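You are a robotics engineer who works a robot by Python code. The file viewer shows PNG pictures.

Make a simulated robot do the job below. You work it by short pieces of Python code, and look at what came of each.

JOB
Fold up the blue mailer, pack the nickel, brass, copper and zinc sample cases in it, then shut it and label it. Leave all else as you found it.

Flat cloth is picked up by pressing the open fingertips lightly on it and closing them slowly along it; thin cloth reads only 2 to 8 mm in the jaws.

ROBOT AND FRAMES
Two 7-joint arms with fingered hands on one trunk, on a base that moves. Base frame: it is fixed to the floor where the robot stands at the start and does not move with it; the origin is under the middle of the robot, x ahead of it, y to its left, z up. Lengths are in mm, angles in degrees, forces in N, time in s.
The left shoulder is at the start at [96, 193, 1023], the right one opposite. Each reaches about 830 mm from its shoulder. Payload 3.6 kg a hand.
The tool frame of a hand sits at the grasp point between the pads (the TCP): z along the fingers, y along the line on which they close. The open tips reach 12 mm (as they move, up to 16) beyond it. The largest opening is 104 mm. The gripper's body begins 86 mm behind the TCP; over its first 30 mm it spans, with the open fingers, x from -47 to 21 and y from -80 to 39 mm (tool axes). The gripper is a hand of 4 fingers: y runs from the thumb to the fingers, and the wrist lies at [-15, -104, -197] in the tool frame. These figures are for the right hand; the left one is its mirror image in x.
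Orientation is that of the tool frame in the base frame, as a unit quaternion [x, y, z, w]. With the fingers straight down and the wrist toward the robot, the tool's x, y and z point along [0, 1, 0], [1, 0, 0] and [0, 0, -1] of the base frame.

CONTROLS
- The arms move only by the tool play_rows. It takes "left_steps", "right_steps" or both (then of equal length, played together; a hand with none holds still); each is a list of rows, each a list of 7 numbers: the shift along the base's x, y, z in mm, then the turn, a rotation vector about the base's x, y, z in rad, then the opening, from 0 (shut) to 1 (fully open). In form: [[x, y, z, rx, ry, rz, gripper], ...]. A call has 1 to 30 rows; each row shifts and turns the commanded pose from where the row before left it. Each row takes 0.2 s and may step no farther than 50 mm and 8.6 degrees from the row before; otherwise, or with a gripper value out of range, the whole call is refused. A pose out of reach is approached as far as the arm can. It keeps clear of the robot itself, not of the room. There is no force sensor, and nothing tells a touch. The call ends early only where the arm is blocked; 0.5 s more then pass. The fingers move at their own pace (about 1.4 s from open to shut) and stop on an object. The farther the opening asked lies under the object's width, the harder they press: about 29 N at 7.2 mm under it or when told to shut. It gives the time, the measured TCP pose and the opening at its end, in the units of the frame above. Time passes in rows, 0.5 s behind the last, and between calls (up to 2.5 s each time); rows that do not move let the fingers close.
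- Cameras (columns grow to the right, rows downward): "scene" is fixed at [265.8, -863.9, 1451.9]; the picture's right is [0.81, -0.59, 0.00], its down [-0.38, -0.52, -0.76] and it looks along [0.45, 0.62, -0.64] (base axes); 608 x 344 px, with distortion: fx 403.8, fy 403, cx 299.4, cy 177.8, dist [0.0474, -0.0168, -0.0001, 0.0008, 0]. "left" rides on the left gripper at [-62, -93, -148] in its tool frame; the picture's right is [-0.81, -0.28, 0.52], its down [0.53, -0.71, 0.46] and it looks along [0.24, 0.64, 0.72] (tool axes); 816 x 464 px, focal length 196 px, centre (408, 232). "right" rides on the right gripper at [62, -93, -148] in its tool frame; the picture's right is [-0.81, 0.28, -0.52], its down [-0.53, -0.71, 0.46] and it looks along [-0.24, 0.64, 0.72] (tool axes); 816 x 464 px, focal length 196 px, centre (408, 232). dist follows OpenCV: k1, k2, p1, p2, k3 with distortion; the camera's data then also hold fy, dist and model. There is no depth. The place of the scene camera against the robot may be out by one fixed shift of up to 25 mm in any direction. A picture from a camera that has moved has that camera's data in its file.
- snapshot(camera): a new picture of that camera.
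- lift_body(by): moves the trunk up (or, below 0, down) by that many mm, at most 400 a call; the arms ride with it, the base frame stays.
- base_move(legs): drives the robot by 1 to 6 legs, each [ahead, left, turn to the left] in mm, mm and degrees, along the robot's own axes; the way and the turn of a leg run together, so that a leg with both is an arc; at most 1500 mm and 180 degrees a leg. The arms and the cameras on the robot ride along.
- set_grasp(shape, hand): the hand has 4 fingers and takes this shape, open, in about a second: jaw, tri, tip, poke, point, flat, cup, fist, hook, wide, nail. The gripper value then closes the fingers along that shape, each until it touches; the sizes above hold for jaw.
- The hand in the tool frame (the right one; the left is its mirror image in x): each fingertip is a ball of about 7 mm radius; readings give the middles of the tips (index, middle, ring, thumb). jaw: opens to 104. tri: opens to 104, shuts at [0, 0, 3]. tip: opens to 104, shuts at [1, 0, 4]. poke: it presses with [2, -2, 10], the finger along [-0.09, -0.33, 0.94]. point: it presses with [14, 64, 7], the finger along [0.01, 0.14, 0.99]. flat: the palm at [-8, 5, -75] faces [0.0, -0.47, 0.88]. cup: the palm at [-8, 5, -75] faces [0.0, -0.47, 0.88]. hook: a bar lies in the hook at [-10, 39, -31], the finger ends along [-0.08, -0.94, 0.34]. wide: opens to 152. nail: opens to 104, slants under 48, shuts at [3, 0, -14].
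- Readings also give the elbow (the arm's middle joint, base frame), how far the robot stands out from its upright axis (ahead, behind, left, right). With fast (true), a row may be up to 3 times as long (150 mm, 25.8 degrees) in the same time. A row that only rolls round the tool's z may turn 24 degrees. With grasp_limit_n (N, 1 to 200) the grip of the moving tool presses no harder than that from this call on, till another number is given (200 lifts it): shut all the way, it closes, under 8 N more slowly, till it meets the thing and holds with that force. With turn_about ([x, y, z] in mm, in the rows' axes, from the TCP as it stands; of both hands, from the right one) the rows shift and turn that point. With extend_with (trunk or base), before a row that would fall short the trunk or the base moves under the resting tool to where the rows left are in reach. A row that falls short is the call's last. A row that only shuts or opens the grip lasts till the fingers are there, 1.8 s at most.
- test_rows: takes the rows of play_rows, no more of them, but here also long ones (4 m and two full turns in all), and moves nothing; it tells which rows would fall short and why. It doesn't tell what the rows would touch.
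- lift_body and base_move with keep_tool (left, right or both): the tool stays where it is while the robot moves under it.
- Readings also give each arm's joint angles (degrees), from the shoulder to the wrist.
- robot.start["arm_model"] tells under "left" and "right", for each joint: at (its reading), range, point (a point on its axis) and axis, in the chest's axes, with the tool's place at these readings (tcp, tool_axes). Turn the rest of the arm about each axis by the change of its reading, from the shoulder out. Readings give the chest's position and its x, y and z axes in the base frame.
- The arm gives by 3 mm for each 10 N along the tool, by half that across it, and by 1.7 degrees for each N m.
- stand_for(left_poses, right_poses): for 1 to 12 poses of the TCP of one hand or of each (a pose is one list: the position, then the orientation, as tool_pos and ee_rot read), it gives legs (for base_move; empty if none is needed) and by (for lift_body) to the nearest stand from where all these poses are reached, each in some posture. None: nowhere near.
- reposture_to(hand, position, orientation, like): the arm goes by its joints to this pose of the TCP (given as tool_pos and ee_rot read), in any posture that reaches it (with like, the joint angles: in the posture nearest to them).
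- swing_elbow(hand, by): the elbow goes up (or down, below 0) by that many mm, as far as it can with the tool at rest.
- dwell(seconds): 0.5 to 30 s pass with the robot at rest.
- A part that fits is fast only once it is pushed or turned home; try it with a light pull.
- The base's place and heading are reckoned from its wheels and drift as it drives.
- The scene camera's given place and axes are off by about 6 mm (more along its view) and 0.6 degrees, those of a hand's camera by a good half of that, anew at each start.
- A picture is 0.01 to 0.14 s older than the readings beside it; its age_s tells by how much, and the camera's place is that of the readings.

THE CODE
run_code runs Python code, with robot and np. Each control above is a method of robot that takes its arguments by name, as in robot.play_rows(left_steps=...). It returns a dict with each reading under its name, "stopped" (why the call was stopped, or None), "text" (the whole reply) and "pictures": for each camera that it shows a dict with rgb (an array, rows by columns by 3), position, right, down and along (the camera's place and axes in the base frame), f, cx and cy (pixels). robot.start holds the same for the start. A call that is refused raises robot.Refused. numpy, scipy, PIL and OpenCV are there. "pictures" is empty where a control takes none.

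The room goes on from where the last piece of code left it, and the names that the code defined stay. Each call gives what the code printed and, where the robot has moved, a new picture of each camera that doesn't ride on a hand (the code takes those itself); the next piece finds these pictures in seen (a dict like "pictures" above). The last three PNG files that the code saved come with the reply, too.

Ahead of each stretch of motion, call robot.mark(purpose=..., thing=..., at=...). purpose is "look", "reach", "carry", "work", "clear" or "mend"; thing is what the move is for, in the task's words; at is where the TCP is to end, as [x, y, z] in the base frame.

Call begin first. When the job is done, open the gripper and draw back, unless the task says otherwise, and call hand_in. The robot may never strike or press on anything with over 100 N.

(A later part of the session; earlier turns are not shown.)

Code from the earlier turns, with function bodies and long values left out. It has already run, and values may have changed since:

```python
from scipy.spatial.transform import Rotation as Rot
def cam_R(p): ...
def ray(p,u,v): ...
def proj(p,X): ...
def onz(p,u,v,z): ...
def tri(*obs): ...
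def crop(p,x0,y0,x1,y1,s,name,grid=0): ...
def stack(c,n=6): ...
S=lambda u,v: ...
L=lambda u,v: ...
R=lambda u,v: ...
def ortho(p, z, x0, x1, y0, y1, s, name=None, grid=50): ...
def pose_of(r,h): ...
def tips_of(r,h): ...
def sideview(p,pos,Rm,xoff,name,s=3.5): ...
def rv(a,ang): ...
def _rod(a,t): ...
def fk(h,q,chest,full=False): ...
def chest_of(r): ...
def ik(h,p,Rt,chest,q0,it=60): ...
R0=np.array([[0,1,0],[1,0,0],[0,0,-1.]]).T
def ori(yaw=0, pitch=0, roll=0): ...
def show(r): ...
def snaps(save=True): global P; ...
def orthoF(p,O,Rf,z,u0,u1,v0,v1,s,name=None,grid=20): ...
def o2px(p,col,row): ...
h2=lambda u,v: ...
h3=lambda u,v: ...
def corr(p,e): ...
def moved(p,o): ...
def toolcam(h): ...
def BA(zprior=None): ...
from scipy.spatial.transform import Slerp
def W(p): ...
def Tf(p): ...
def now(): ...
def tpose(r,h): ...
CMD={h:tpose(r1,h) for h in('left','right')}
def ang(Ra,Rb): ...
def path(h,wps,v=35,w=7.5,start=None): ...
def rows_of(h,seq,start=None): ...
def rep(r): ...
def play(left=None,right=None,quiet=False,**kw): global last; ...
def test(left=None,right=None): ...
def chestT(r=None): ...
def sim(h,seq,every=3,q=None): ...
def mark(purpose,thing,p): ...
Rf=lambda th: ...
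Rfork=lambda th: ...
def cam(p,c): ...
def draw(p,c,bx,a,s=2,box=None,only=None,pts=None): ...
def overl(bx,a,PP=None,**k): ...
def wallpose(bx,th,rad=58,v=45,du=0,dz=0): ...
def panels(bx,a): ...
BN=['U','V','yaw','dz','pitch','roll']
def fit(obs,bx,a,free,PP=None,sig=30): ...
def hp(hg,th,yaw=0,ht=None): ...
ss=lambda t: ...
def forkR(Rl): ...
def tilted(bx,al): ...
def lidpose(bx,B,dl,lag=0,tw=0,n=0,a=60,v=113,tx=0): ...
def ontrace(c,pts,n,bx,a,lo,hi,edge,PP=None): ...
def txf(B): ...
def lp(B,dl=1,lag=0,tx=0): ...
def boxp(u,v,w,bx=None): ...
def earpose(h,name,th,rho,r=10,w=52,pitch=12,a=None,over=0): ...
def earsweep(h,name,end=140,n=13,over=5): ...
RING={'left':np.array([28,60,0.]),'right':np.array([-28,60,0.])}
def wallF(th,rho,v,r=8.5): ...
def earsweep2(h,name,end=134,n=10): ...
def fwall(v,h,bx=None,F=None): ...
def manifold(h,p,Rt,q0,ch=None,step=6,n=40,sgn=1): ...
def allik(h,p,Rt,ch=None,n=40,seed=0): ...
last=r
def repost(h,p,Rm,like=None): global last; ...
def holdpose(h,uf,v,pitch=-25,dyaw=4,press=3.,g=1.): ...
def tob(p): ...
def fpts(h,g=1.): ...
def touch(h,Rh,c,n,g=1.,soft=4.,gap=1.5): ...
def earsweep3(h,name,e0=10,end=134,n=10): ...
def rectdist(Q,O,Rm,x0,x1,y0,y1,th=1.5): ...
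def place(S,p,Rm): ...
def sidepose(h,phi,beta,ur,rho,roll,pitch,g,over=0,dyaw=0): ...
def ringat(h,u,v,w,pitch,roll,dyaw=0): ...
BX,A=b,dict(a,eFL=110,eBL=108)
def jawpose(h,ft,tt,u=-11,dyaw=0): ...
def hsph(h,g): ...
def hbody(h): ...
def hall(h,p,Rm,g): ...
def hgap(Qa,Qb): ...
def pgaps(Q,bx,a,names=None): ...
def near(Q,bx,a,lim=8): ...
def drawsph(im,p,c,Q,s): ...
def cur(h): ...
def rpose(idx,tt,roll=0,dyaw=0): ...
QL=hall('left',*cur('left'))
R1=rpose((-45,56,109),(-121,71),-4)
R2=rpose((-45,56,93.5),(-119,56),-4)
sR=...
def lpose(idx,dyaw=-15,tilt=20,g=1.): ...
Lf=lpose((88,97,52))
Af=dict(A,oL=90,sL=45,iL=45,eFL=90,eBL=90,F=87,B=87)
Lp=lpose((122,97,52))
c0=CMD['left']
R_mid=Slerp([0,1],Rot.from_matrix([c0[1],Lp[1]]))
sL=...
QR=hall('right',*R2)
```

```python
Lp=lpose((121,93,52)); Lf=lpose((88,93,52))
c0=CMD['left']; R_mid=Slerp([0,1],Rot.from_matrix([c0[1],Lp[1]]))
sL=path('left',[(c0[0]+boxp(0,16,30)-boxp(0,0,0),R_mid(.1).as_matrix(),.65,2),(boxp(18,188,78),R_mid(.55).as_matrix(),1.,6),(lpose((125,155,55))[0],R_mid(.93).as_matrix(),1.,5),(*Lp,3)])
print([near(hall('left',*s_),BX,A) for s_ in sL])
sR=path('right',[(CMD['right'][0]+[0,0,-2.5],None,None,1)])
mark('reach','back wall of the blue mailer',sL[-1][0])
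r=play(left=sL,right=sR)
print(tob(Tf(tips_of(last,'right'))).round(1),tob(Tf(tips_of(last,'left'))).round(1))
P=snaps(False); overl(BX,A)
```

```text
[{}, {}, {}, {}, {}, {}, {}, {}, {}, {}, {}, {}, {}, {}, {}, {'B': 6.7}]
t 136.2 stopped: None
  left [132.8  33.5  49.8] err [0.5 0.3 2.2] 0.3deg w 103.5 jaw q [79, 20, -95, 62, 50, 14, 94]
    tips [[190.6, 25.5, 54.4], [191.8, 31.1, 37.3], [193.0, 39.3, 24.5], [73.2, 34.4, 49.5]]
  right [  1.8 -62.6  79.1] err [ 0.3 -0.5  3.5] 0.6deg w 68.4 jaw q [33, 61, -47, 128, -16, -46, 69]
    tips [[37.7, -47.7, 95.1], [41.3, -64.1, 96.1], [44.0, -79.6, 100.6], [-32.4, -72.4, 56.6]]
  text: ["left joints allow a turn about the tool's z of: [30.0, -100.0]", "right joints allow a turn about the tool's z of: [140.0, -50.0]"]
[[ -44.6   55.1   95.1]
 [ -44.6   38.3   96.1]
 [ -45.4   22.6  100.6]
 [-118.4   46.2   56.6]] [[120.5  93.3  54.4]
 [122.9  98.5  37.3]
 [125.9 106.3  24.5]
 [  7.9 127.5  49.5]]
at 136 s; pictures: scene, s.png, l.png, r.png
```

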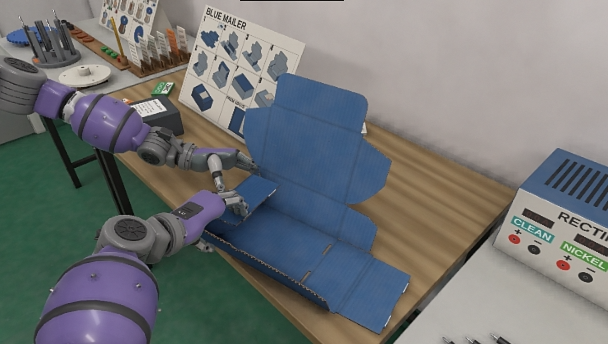

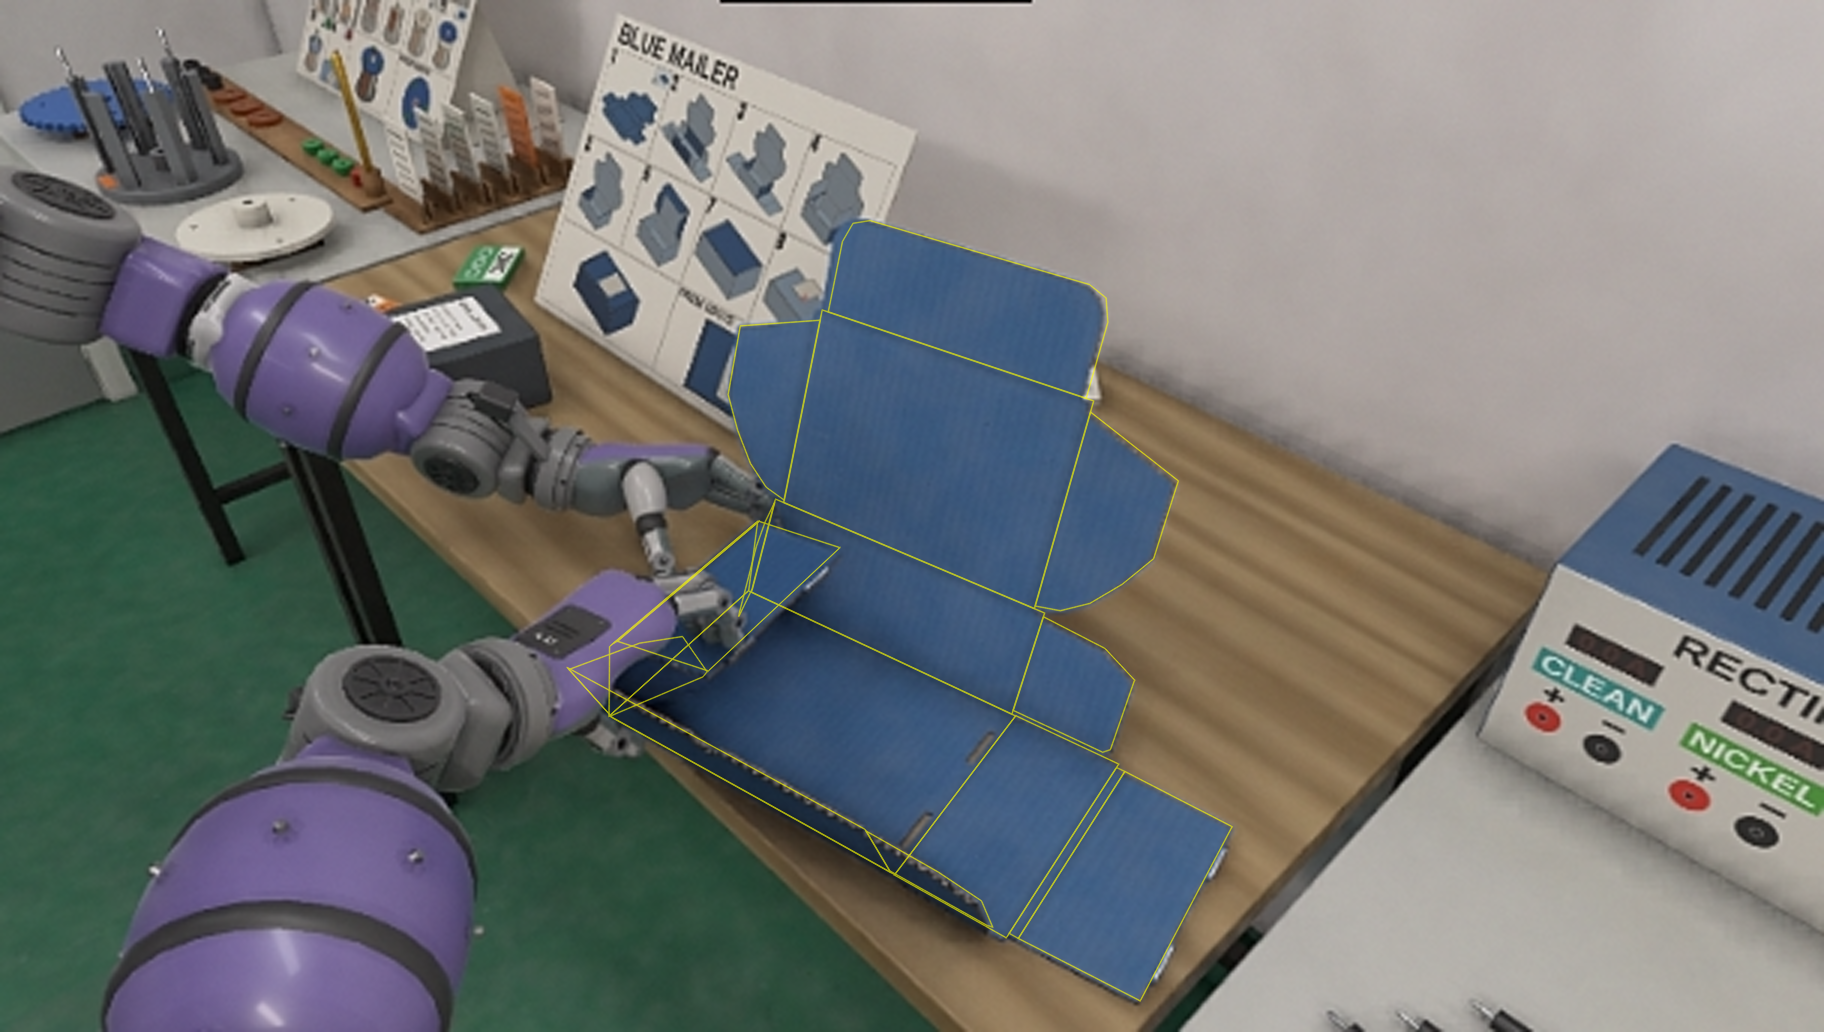

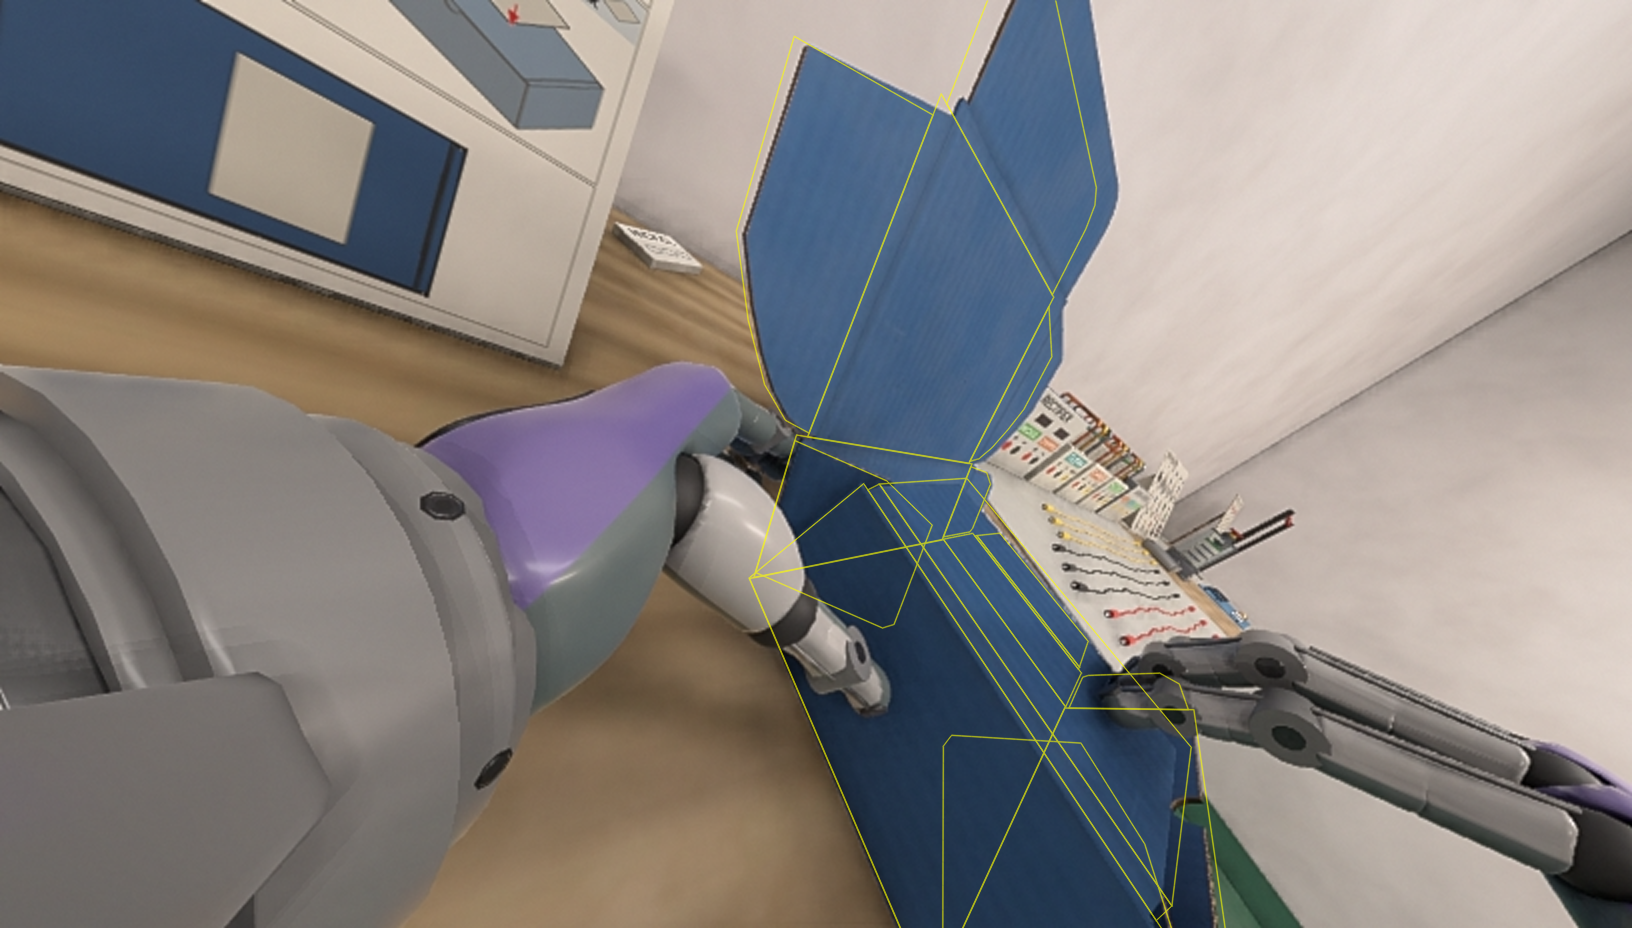

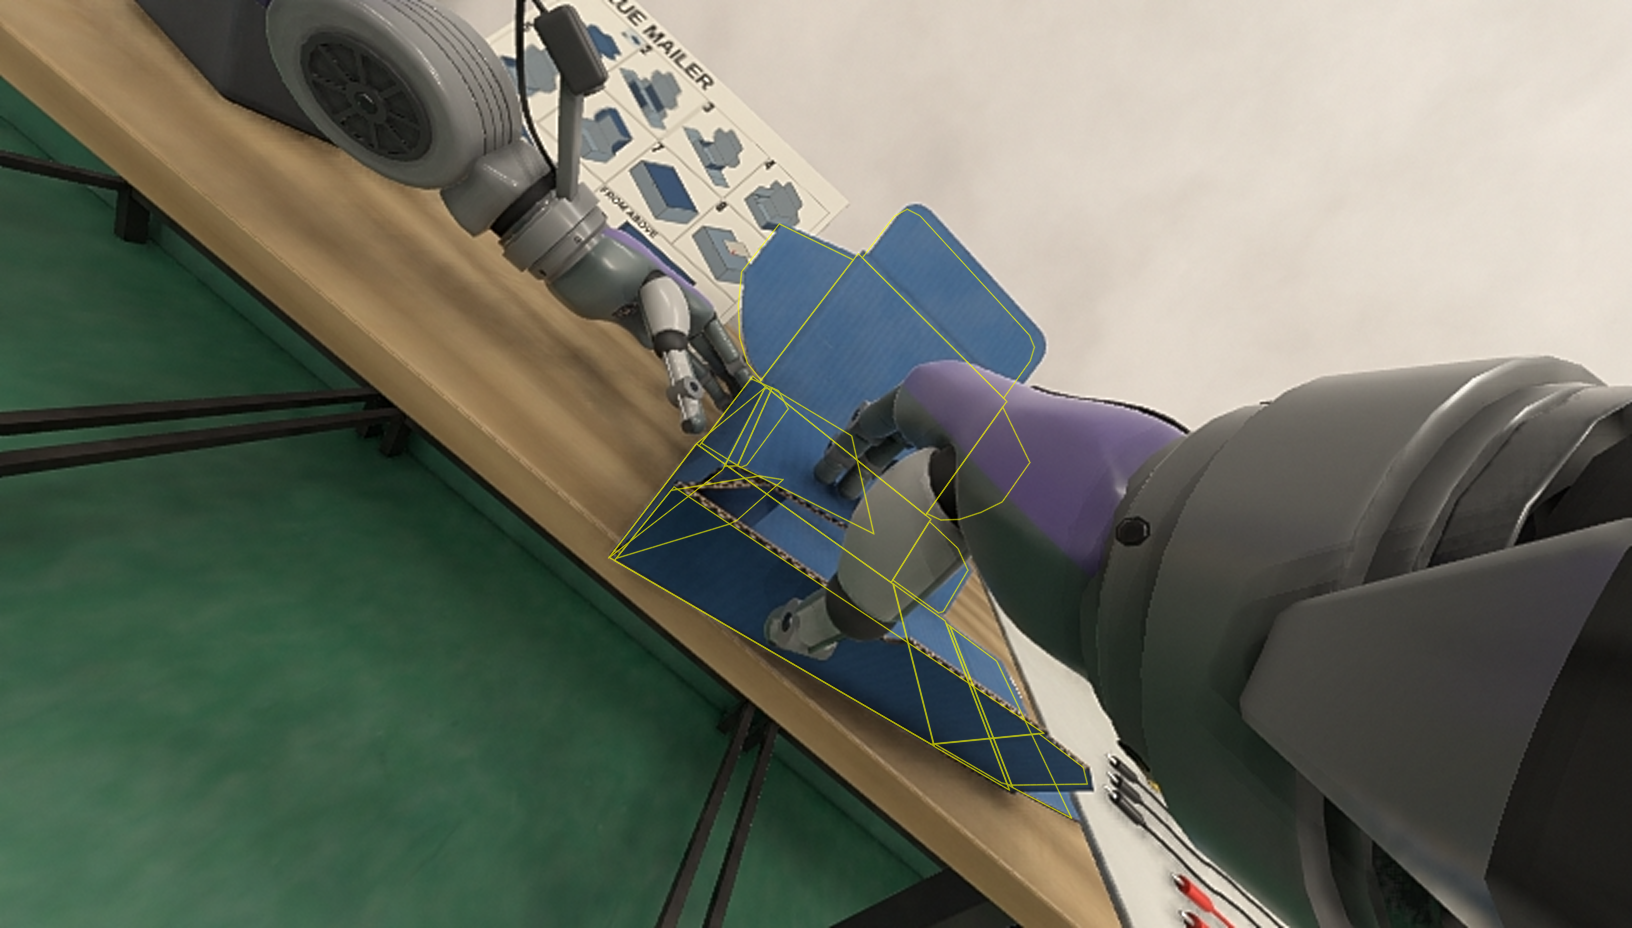

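```python
P5=P
R3=rpose((-40,58,97),(-107,60),-4); R4=rpose((-19,68,96),(-87,58),-3)
Lf=lpose((86.5,93,51))
sR=path('right',[(*R3,2),(*R4,5)]); sL=path('left',[(*lpose((113,93,51)),2),(*Lf,5)])
mark('work','front and back walls of the blue mailer',sR[-1][0])
r=play(left=sL,right=sR)
print(tob(Tf(tips_of(last,'right'))).round(1),tob(Tf(tips_of(last,'left'))).round(1))
A.update(F=88,B=87,oL=90,sL=38,iL=38,eFL=91,eBL=91)
P=snaps(False); overl(BX,A)
```

```text
t 138.1 stopped: None
  left [99.5 24.4 45.5] err [ 0.8 -1.3 -1.1] 0.3deg w 103.8 jaw q [70, 23, -83, 71, 50, 6, 83]
    tips [[157.5, 16.6, 49.2], [158.4, 22.1, 33.0], [159.7, 30.4, 20.3], [39.9, 25.2, 45.2]]
  right [ 26.3 -44.8  81.5] err [-0.7 -0.9  1.2] 0.2deg w 52.7 jaw q [37, 56, -49, 124, -15, -45, 68]
    tips [[54.6, -31.5, 94.2], [60.6, -47.5, 96.2], [59.9, -63.6, 99.3], [-0.3, -51.8, 62.1]]
  text: ["left joints allow a turn about the tool's z of: [50.0, -120.0]", "right joints allow a turn about the tool's z of: [140.0, -50.0]"]
[[-24.5  67.2  94.2]
 [-22.2  50.3  96.2]
 [-26.4  34.7  99.3]
 [-82.6  59.3  62.1]] [[ 86.3  91.8  49.2]
 [ 88.4  97.   33. ]
 [ 91.4 104.8  20.3]
 [-26.6 125.7  45.2]]
at 138 s; pictures: scene, s.png, l.png, r.png
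```

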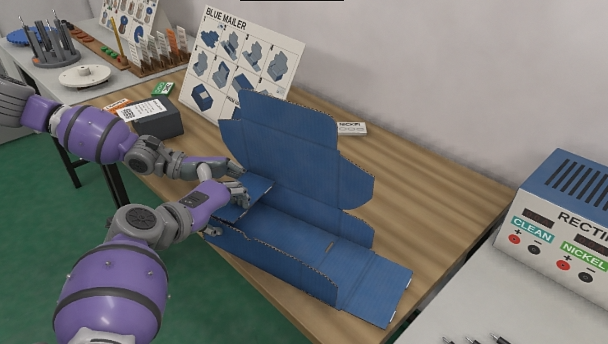

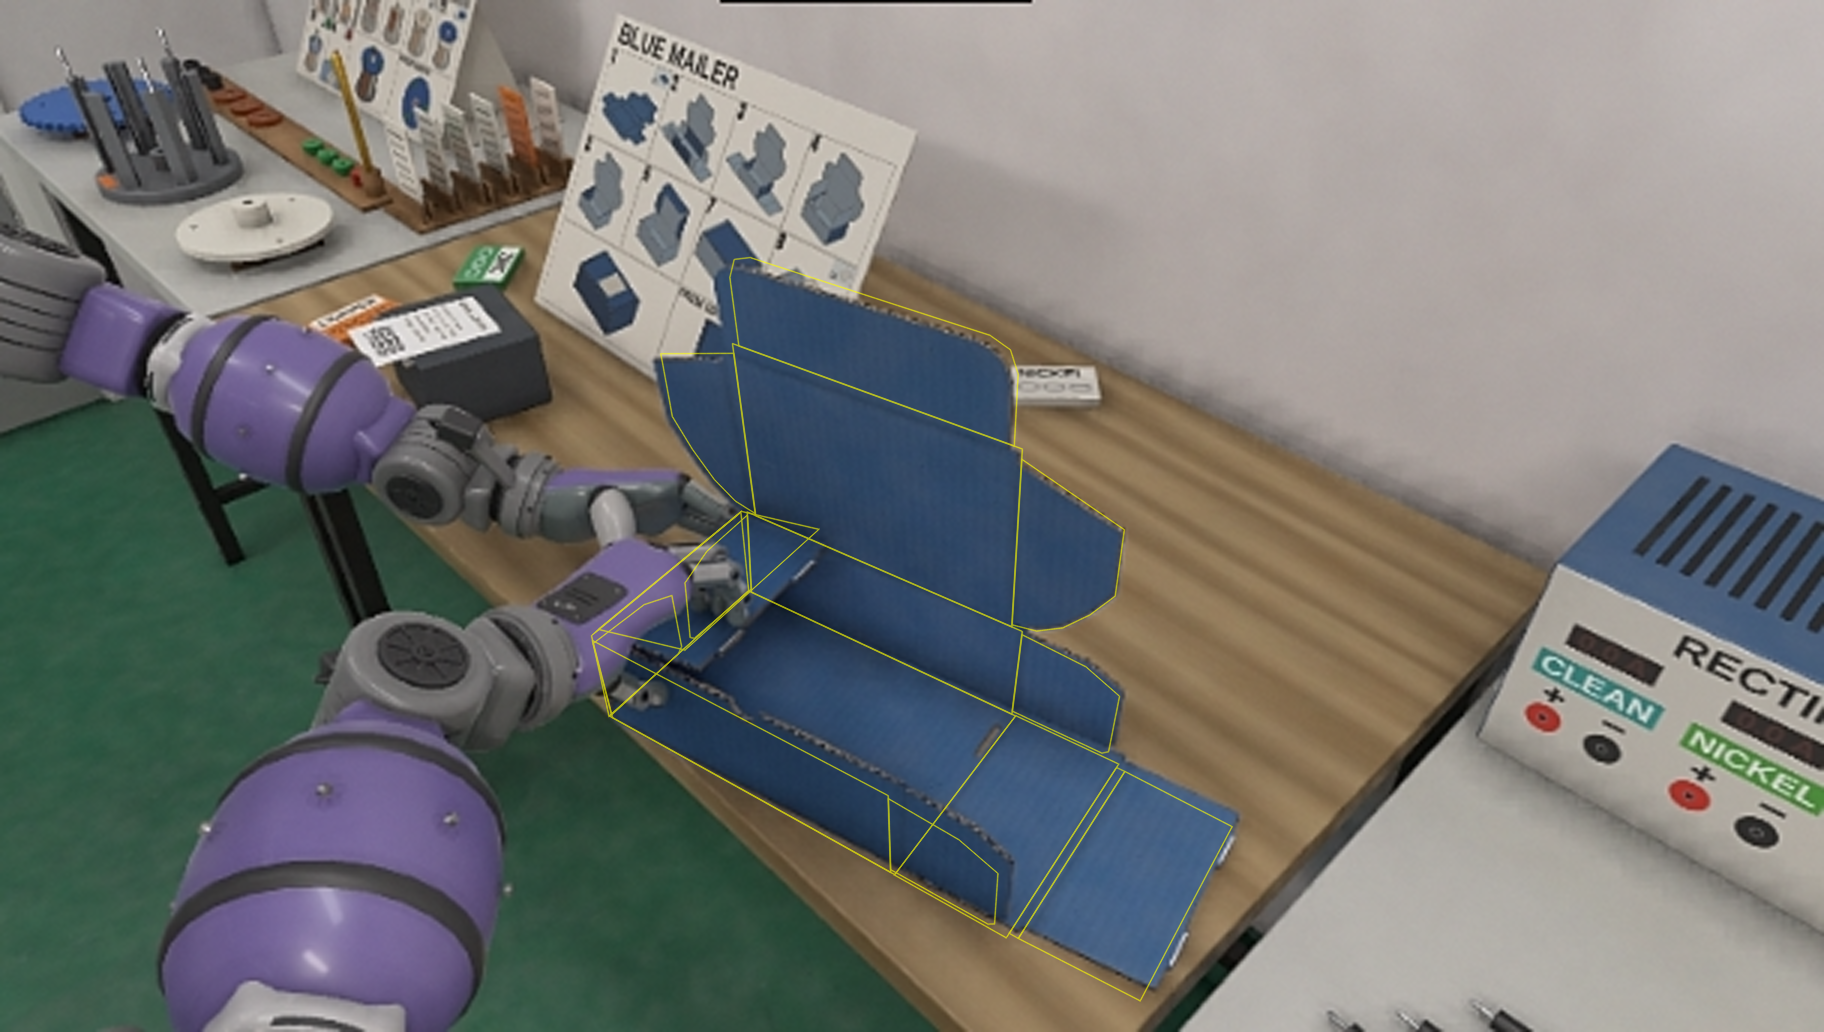

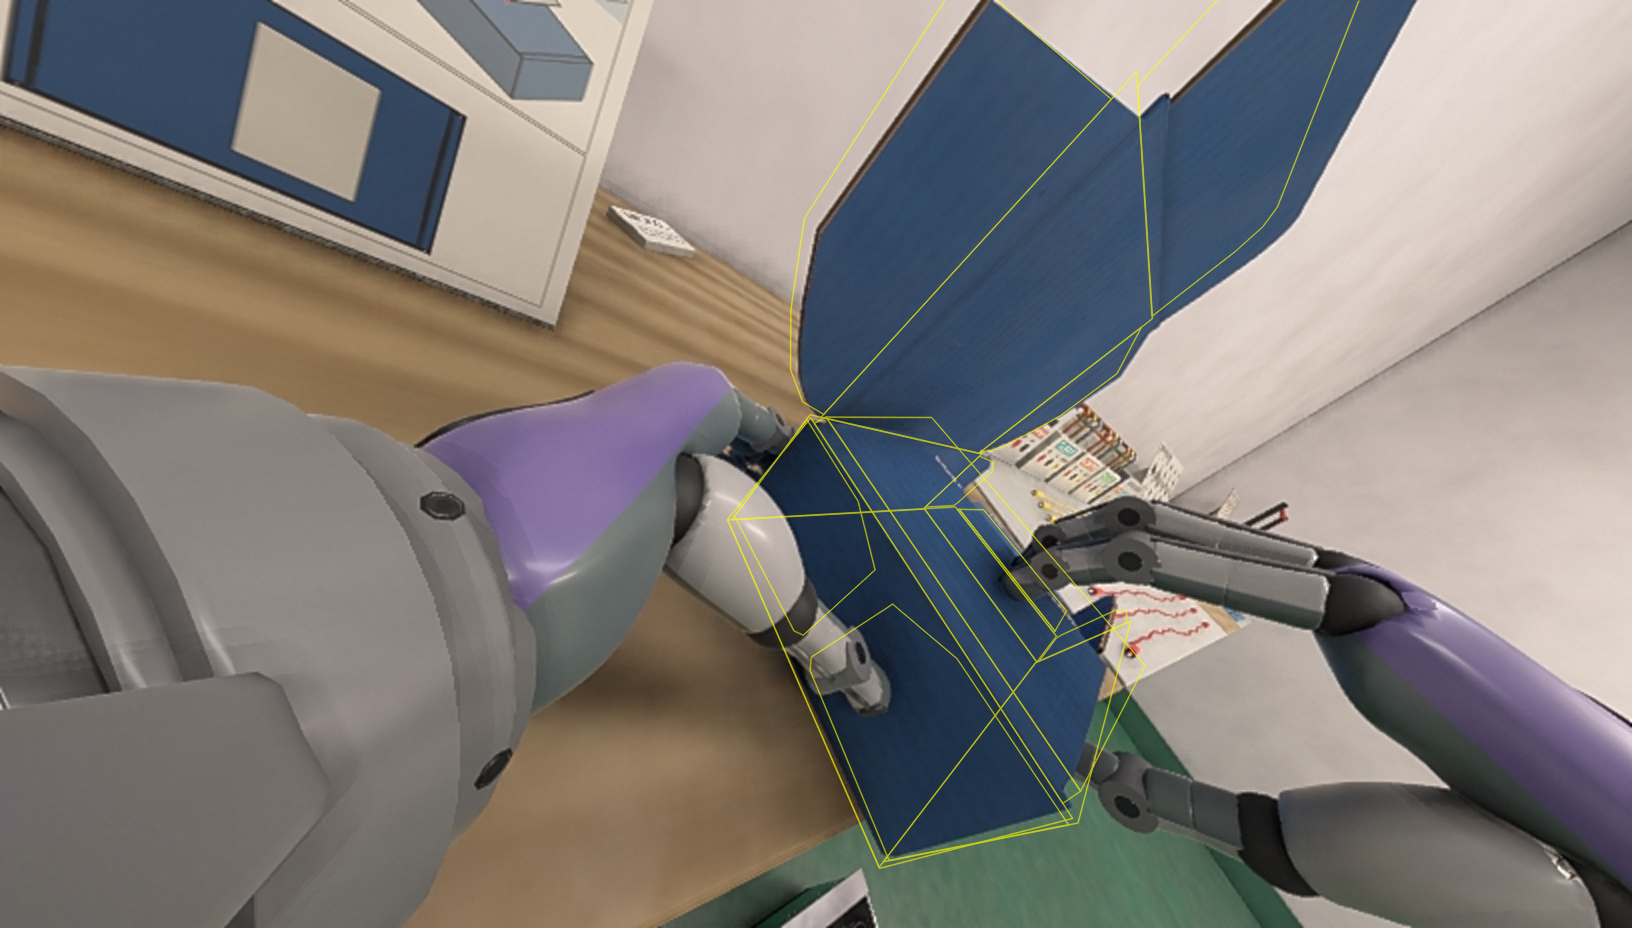

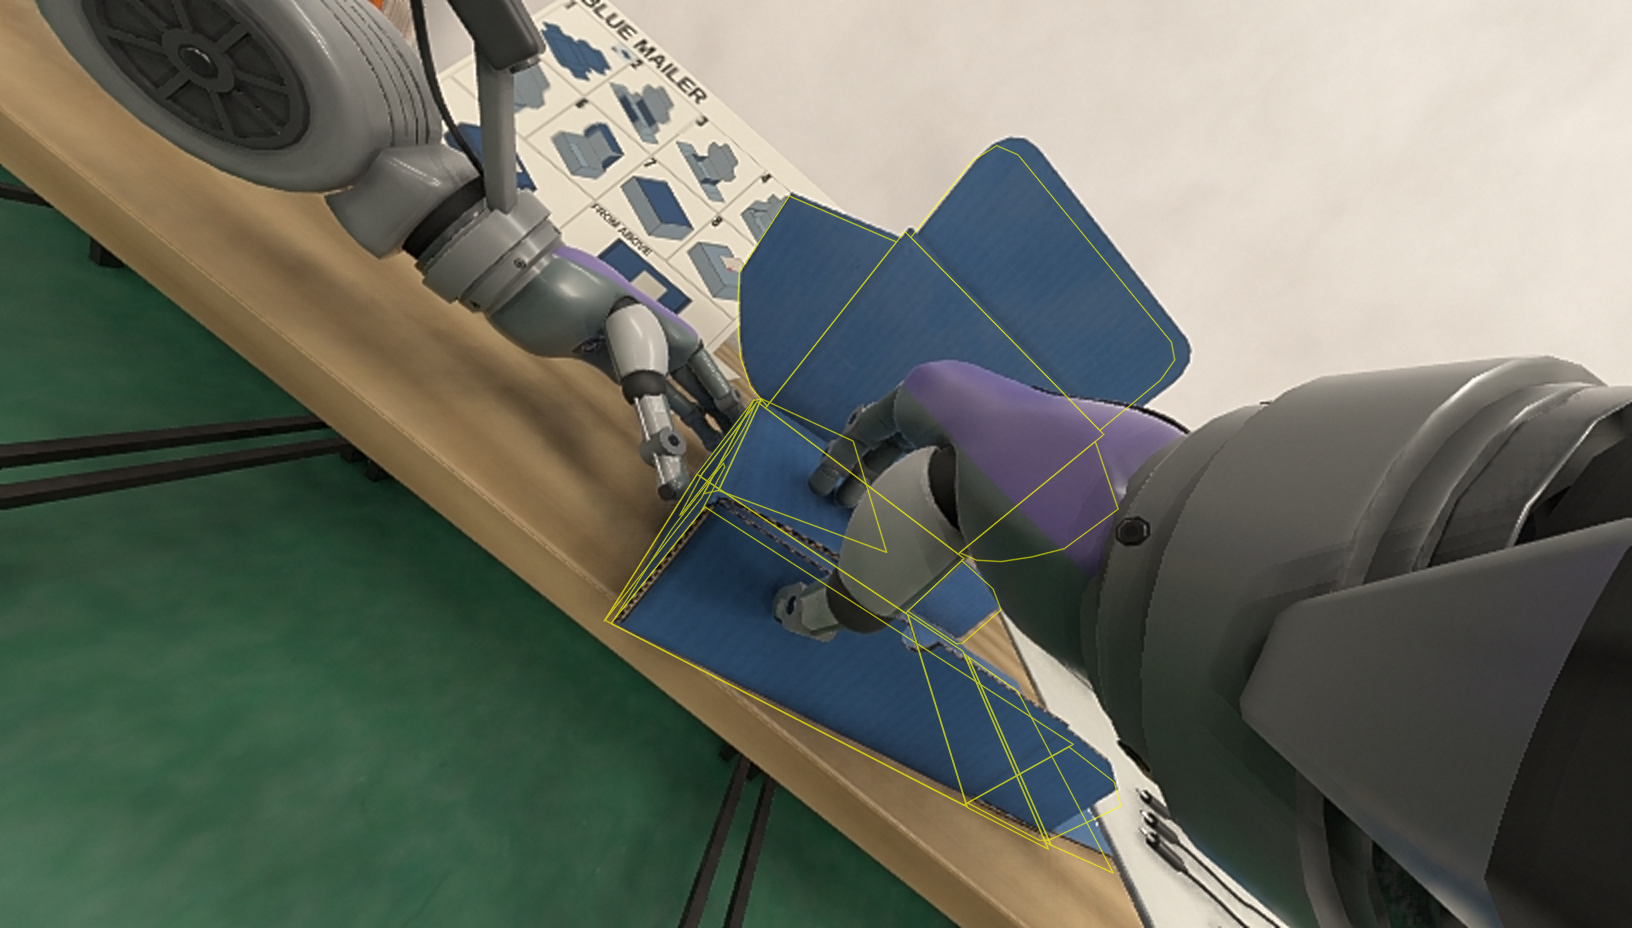

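```python
obs=[('scene','base',(40.2,-111.5),(989,741)),('scene','eBR',3,(1124,690)),('scene','wR',5,(1125,531)),('scene','iR',2,(1239,813)),('scene','iR',1,(1155,988)),('scene','wL',5,(656,356)),('scene','eFR',3,(1014,861)),('scene','iL',2,(823,549)),
     ('right','F',1,(621,623)),('right','F',2,(719,501)),('right','eFR',3,(1119,790)),('right','wL',5,(790,194)),('left','oL',0,(885,857)),('left','oL',1,(1064,810)),('left','oL',2,(812,418))]
BX,A=fit(obs,BX,A,BN[:3]+['B','lid','F','oL','sL','iL'])
print(tob(Tf(tips_of(last,'right'))).round(1),tob(Tf(tips_of(last,'left'))).round(1))
crop(P['right'],290,180,470,330,8,'r.png'); crop(P['scene'],185,150,300,250,10,'s.png'); crop(P['left'],380,190,620,440,5,'l.png')
```

```text
fit [97.1, -93.7, 13.7, 1.5, 0.0, 0.0] {'F': 91.3, 'B': 88.5, 'lid': 6.5, 'oL': 88.3, 'wL': 0, 'eBL': 91, 'eFL': 91, 'sL': 44.3, 'iL': 48.1} res [0.4, 0.4, 0.5, 1.5, 1.3, 0.9, 0.7, 0.2, 1.3, 2.4, 3.6, 0.5, 0.7, 3.2, 2.5]
[[-26.6  70.5  94.2]
 [-24.5  53.5  96.2]
 [-29.   38.1  99.3]
 [-84.8  63.8  62.1]] [[ 84.8  92.9  49.2]
 [ 87.   98.   33. ]
 [ 90.1 105.7  20.3]
 [-27.5 129.   45.2]]
at 138 s; pictures: r.png, s.png, l.png
```

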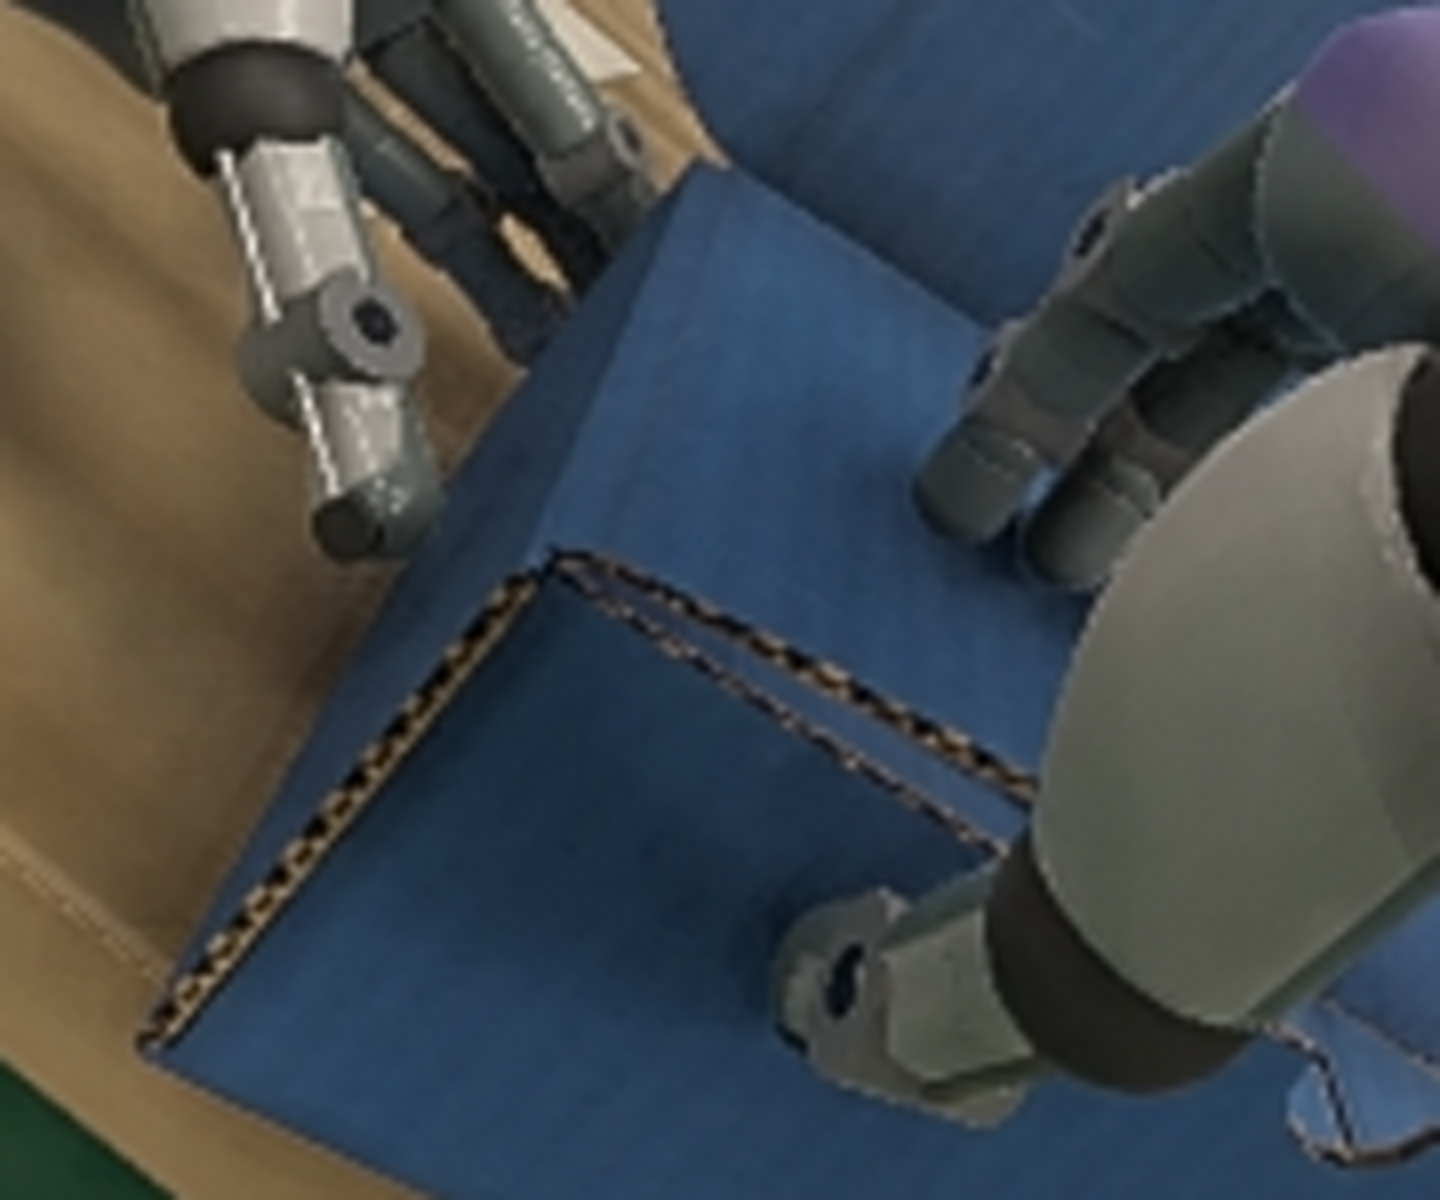

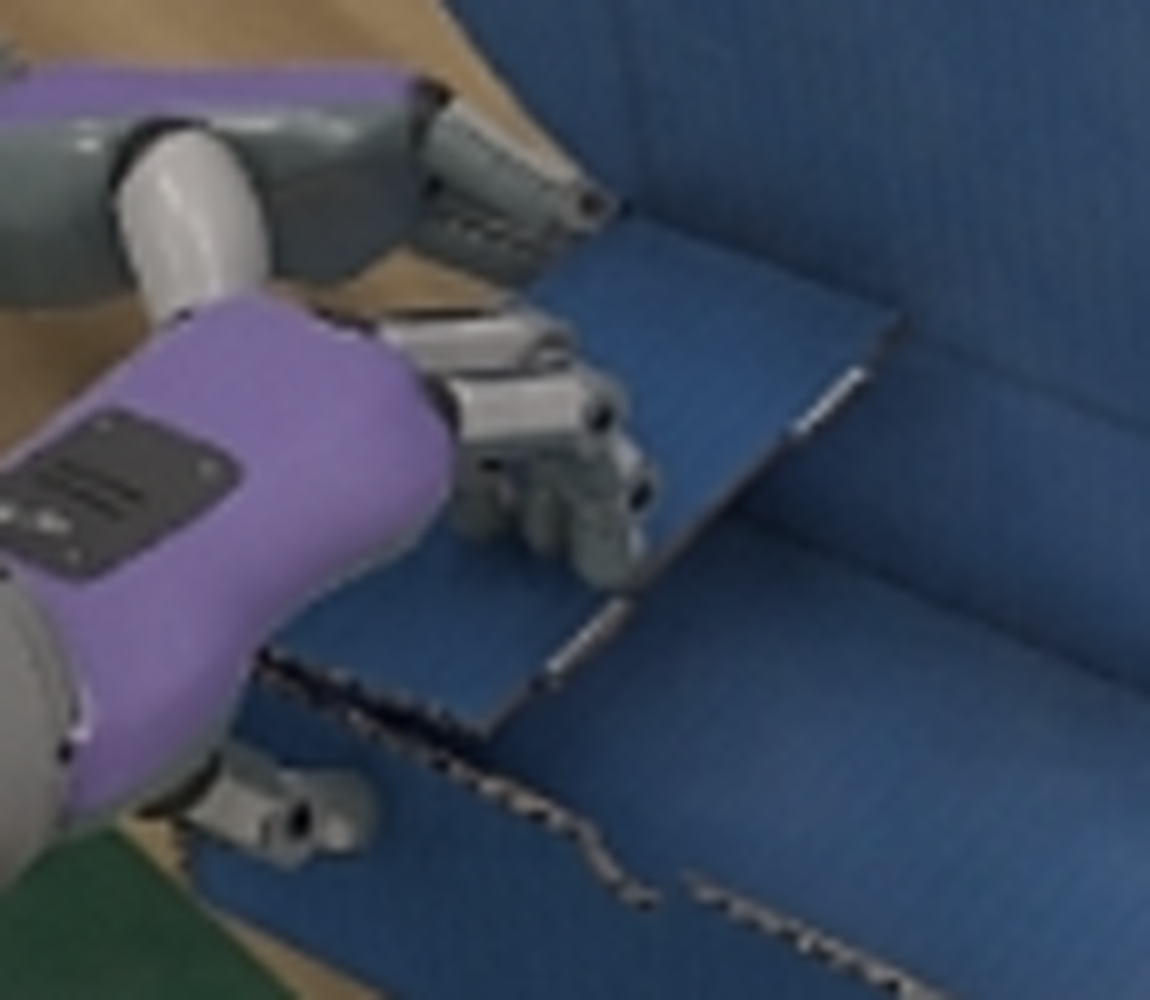

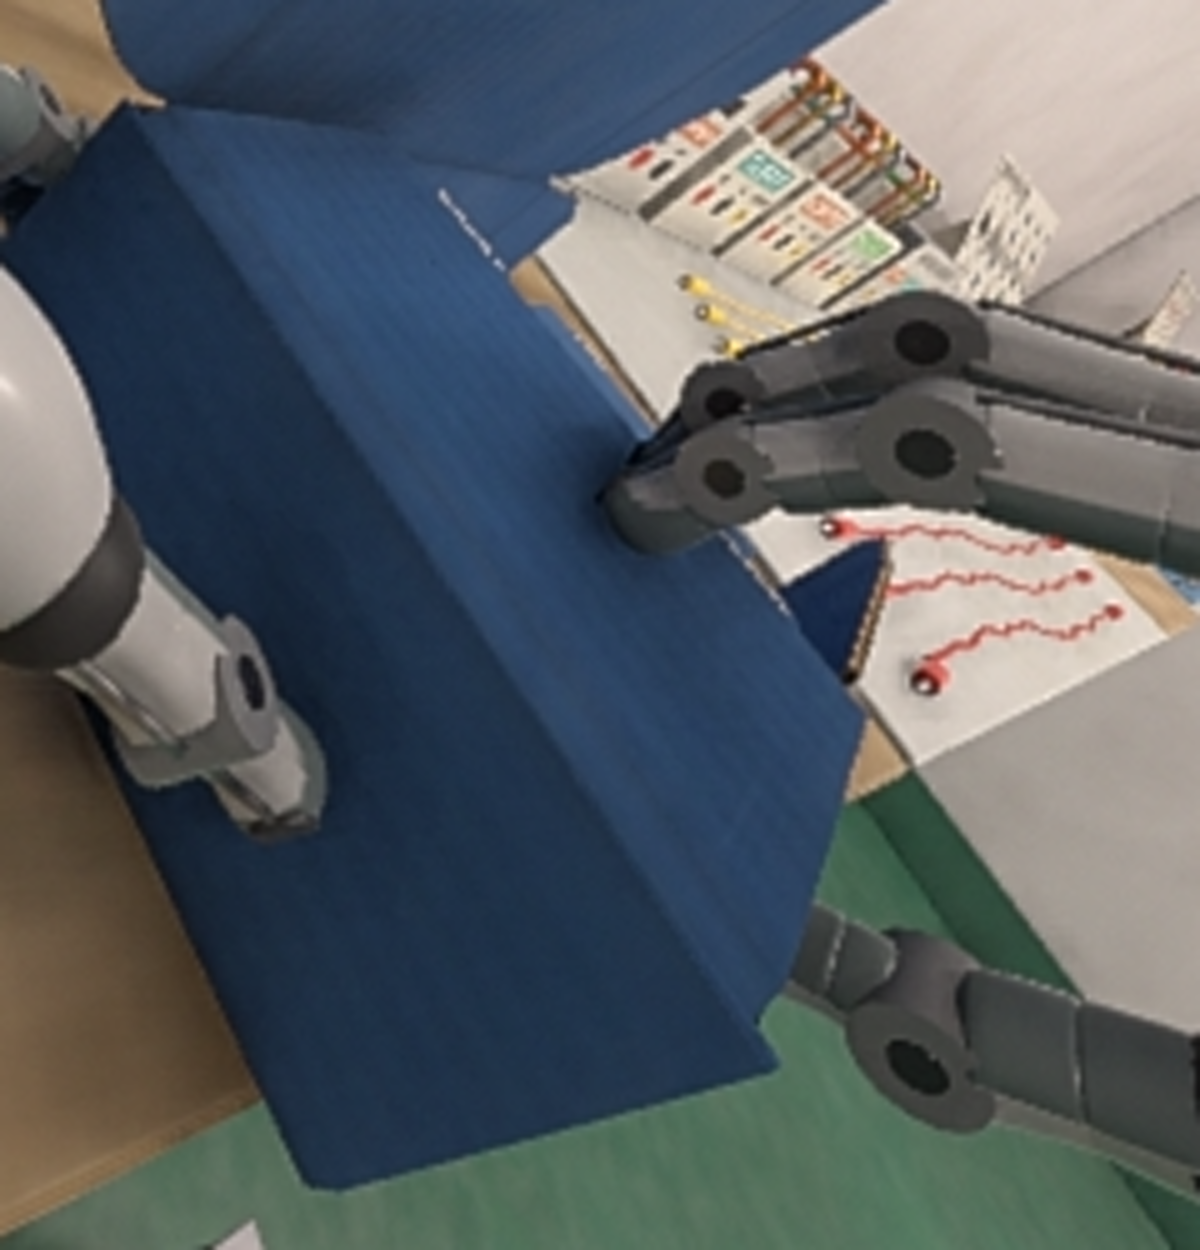

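```python
def rinner(psi,rho,tz,roll,over=1.,F=87.5,phi=90,uf=-24):
    aa=dict(A,oL=phi,sL=(psi-phi)/2,iL=(psi-phi)/2,F=F); O,Rm=panels(BX,aa)[1]['iL']; n=-Rm[:,2]
    t=8.5; tu=-88.
    for it in range(6):
        idx=tob(O+Rm@[uf,rho,0]+n*t); ps=rpose(idx,(tu,tz),roll); S,nf=hsph('right',ps[2]); Q=place(S,ps[0],ps[1])
        t-=pgaps(Q[:nf],BX,aa,['iL'])['iL']+over; tu+=pgaps(Q[nf:],BX,aa,['F'])['F']
    Qa=hall('right',*ps)
    print(psi,'idx',idx.round(),'tu',round(tu),'g',round(ps[2],2),near(Qa,BX,aa),'hand',round(hgap(Qa,hall('left',*CMD['left'],1.))))
    return ps
KP=[rinner(*k) for k in[(196,46,55,3),(213,48,50,7),(230,50,45,10),(246,50,41,13)]]
K2=[rinner(*k) for k in[(258,50,39,14),(268,50,38,15)]]
sR=path('right',[(*k,2) for k in KP]); test(right=sR+K2)
```

```text
196 idx [-24.  66.  79.] tu -88 g 0.51 {'F': -0.0, 'iL': -1.0} hand 58
213 idx [-24.  68.  64.] tu -87 g 0.48 {'F': -0.0, 'iL': -1.0} hand 51
230 idx [-24.  74.  49.] tu -88 g 0.47 {'F': -0.0, 'iL': -1.0} hand 42
246 idx [-24.  84.  39.] tu -97 g 0.56 {'F': -0.1, 'iL': -1.0} hand 32
258 idx [-24.  94.  34.] tu -103 g 0.62 {'F': -0.4, 'iL': -1.0} hand 24
268 idx [-24. 102.  31.] tu -108 g 0.66 {'F': -0.4, 'eFL': 2.9, 'oL': 6.7, 'iL': -1.0} hand 17
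TEST: every row is in reach
right fingertips at the last pose, as now bent (base frame): [[484.0, -282.0, 831.0], [493.0, -296.0, 826.0], [495.0, -313.0, 826.0], [428.0, -313.0, 835.0]]
at 138 s; pictures: scene
```

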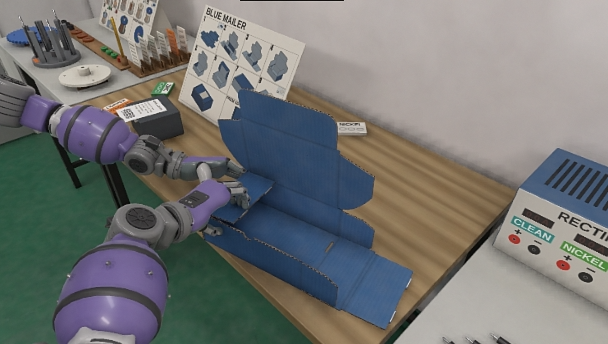

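```python
KP=[rinner(*k) for k in[(196,46,53,3),(213,48,47,7),(230,49,38,10),(246,49,30,13)]]
sR=path('right',[(*k,2) for k in KP])
sL=path('left',[(*lpose((86,91.5,51)),2)])
mark('work','left inner wall of the blue mailer',sR[-1][0])
r=play(left=sL,right=sR)
print(tob(Tf(tips_of(last,'right'))).round(1),tob(Tf(tips_of(last,'left'))).round(1))
A.update(F=87.5,B=87.5,oL=90,sL=78,iL=78,eFL=90,eBL=90)
P=snaps(False); overl(BX,A)
```

```text
196 idx [-24.  66.  79.] tu -88 g 0.51 {'F': -0.0, 'iL': -1.0} hand 58
213 idx [-24.  68.  64.] tu -87 g 0.48 {'F': -0.0, 'iL': -1.0} hand 51
230 idx [-24.  75.  50.] tu -87 g 0.47 {'F': -0.0, 'iL': -1.0} hand 41
246 idx [-24.  85.  40.] tu -92 g 0.52 {'F': -0.1, 'iL': -1.0} hand 31
t 140.4 stopped: None
  left [100.2  22.1  45.2] err [ 0.  -0.2 -1.4] 0.4deg w 96.4 jaw q [67, 23, -79, 72, 49, 4, 80]
    tips [[158.9, 15.5, 50.3], [159.1, 21.0, 32.5], [160.1, 29.2, 19.7], [39.2, 23.0, 45.5]]
  right [ 22.4 -31.5  36.8] err [ 0.7 -1.2 -0.1] 0.2deg w 53.7 jaw q [52, 57, -58, 113, 27, -40, 55]
    tips [[55.3, -18.4, 39.6], [57.9, -34.2, 35.2], [61.4, -50.1, 35.7], [-10.9, -38.2, 29.0]]
  text: ["left joints allow a turn about the tool's z of: [50.0, -120.0]", "right joints allow a turn about the tool's z of: [140.0, -20.0]"]
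[[-22.9  83.   39.6]
 [-24.   67.1  35.2]
 [-24.4  50.8  35.7]
 [-91.8  79.5  29. ]] [[ 85.8  91.5  50.3]
 [ 87.3  96.7  32.5]
 [ 90.3 104.5  19.7]
 [-28.7 127.1  45.5]]
at 140 s; pictures: scene, s.png, l.png, r.png
```

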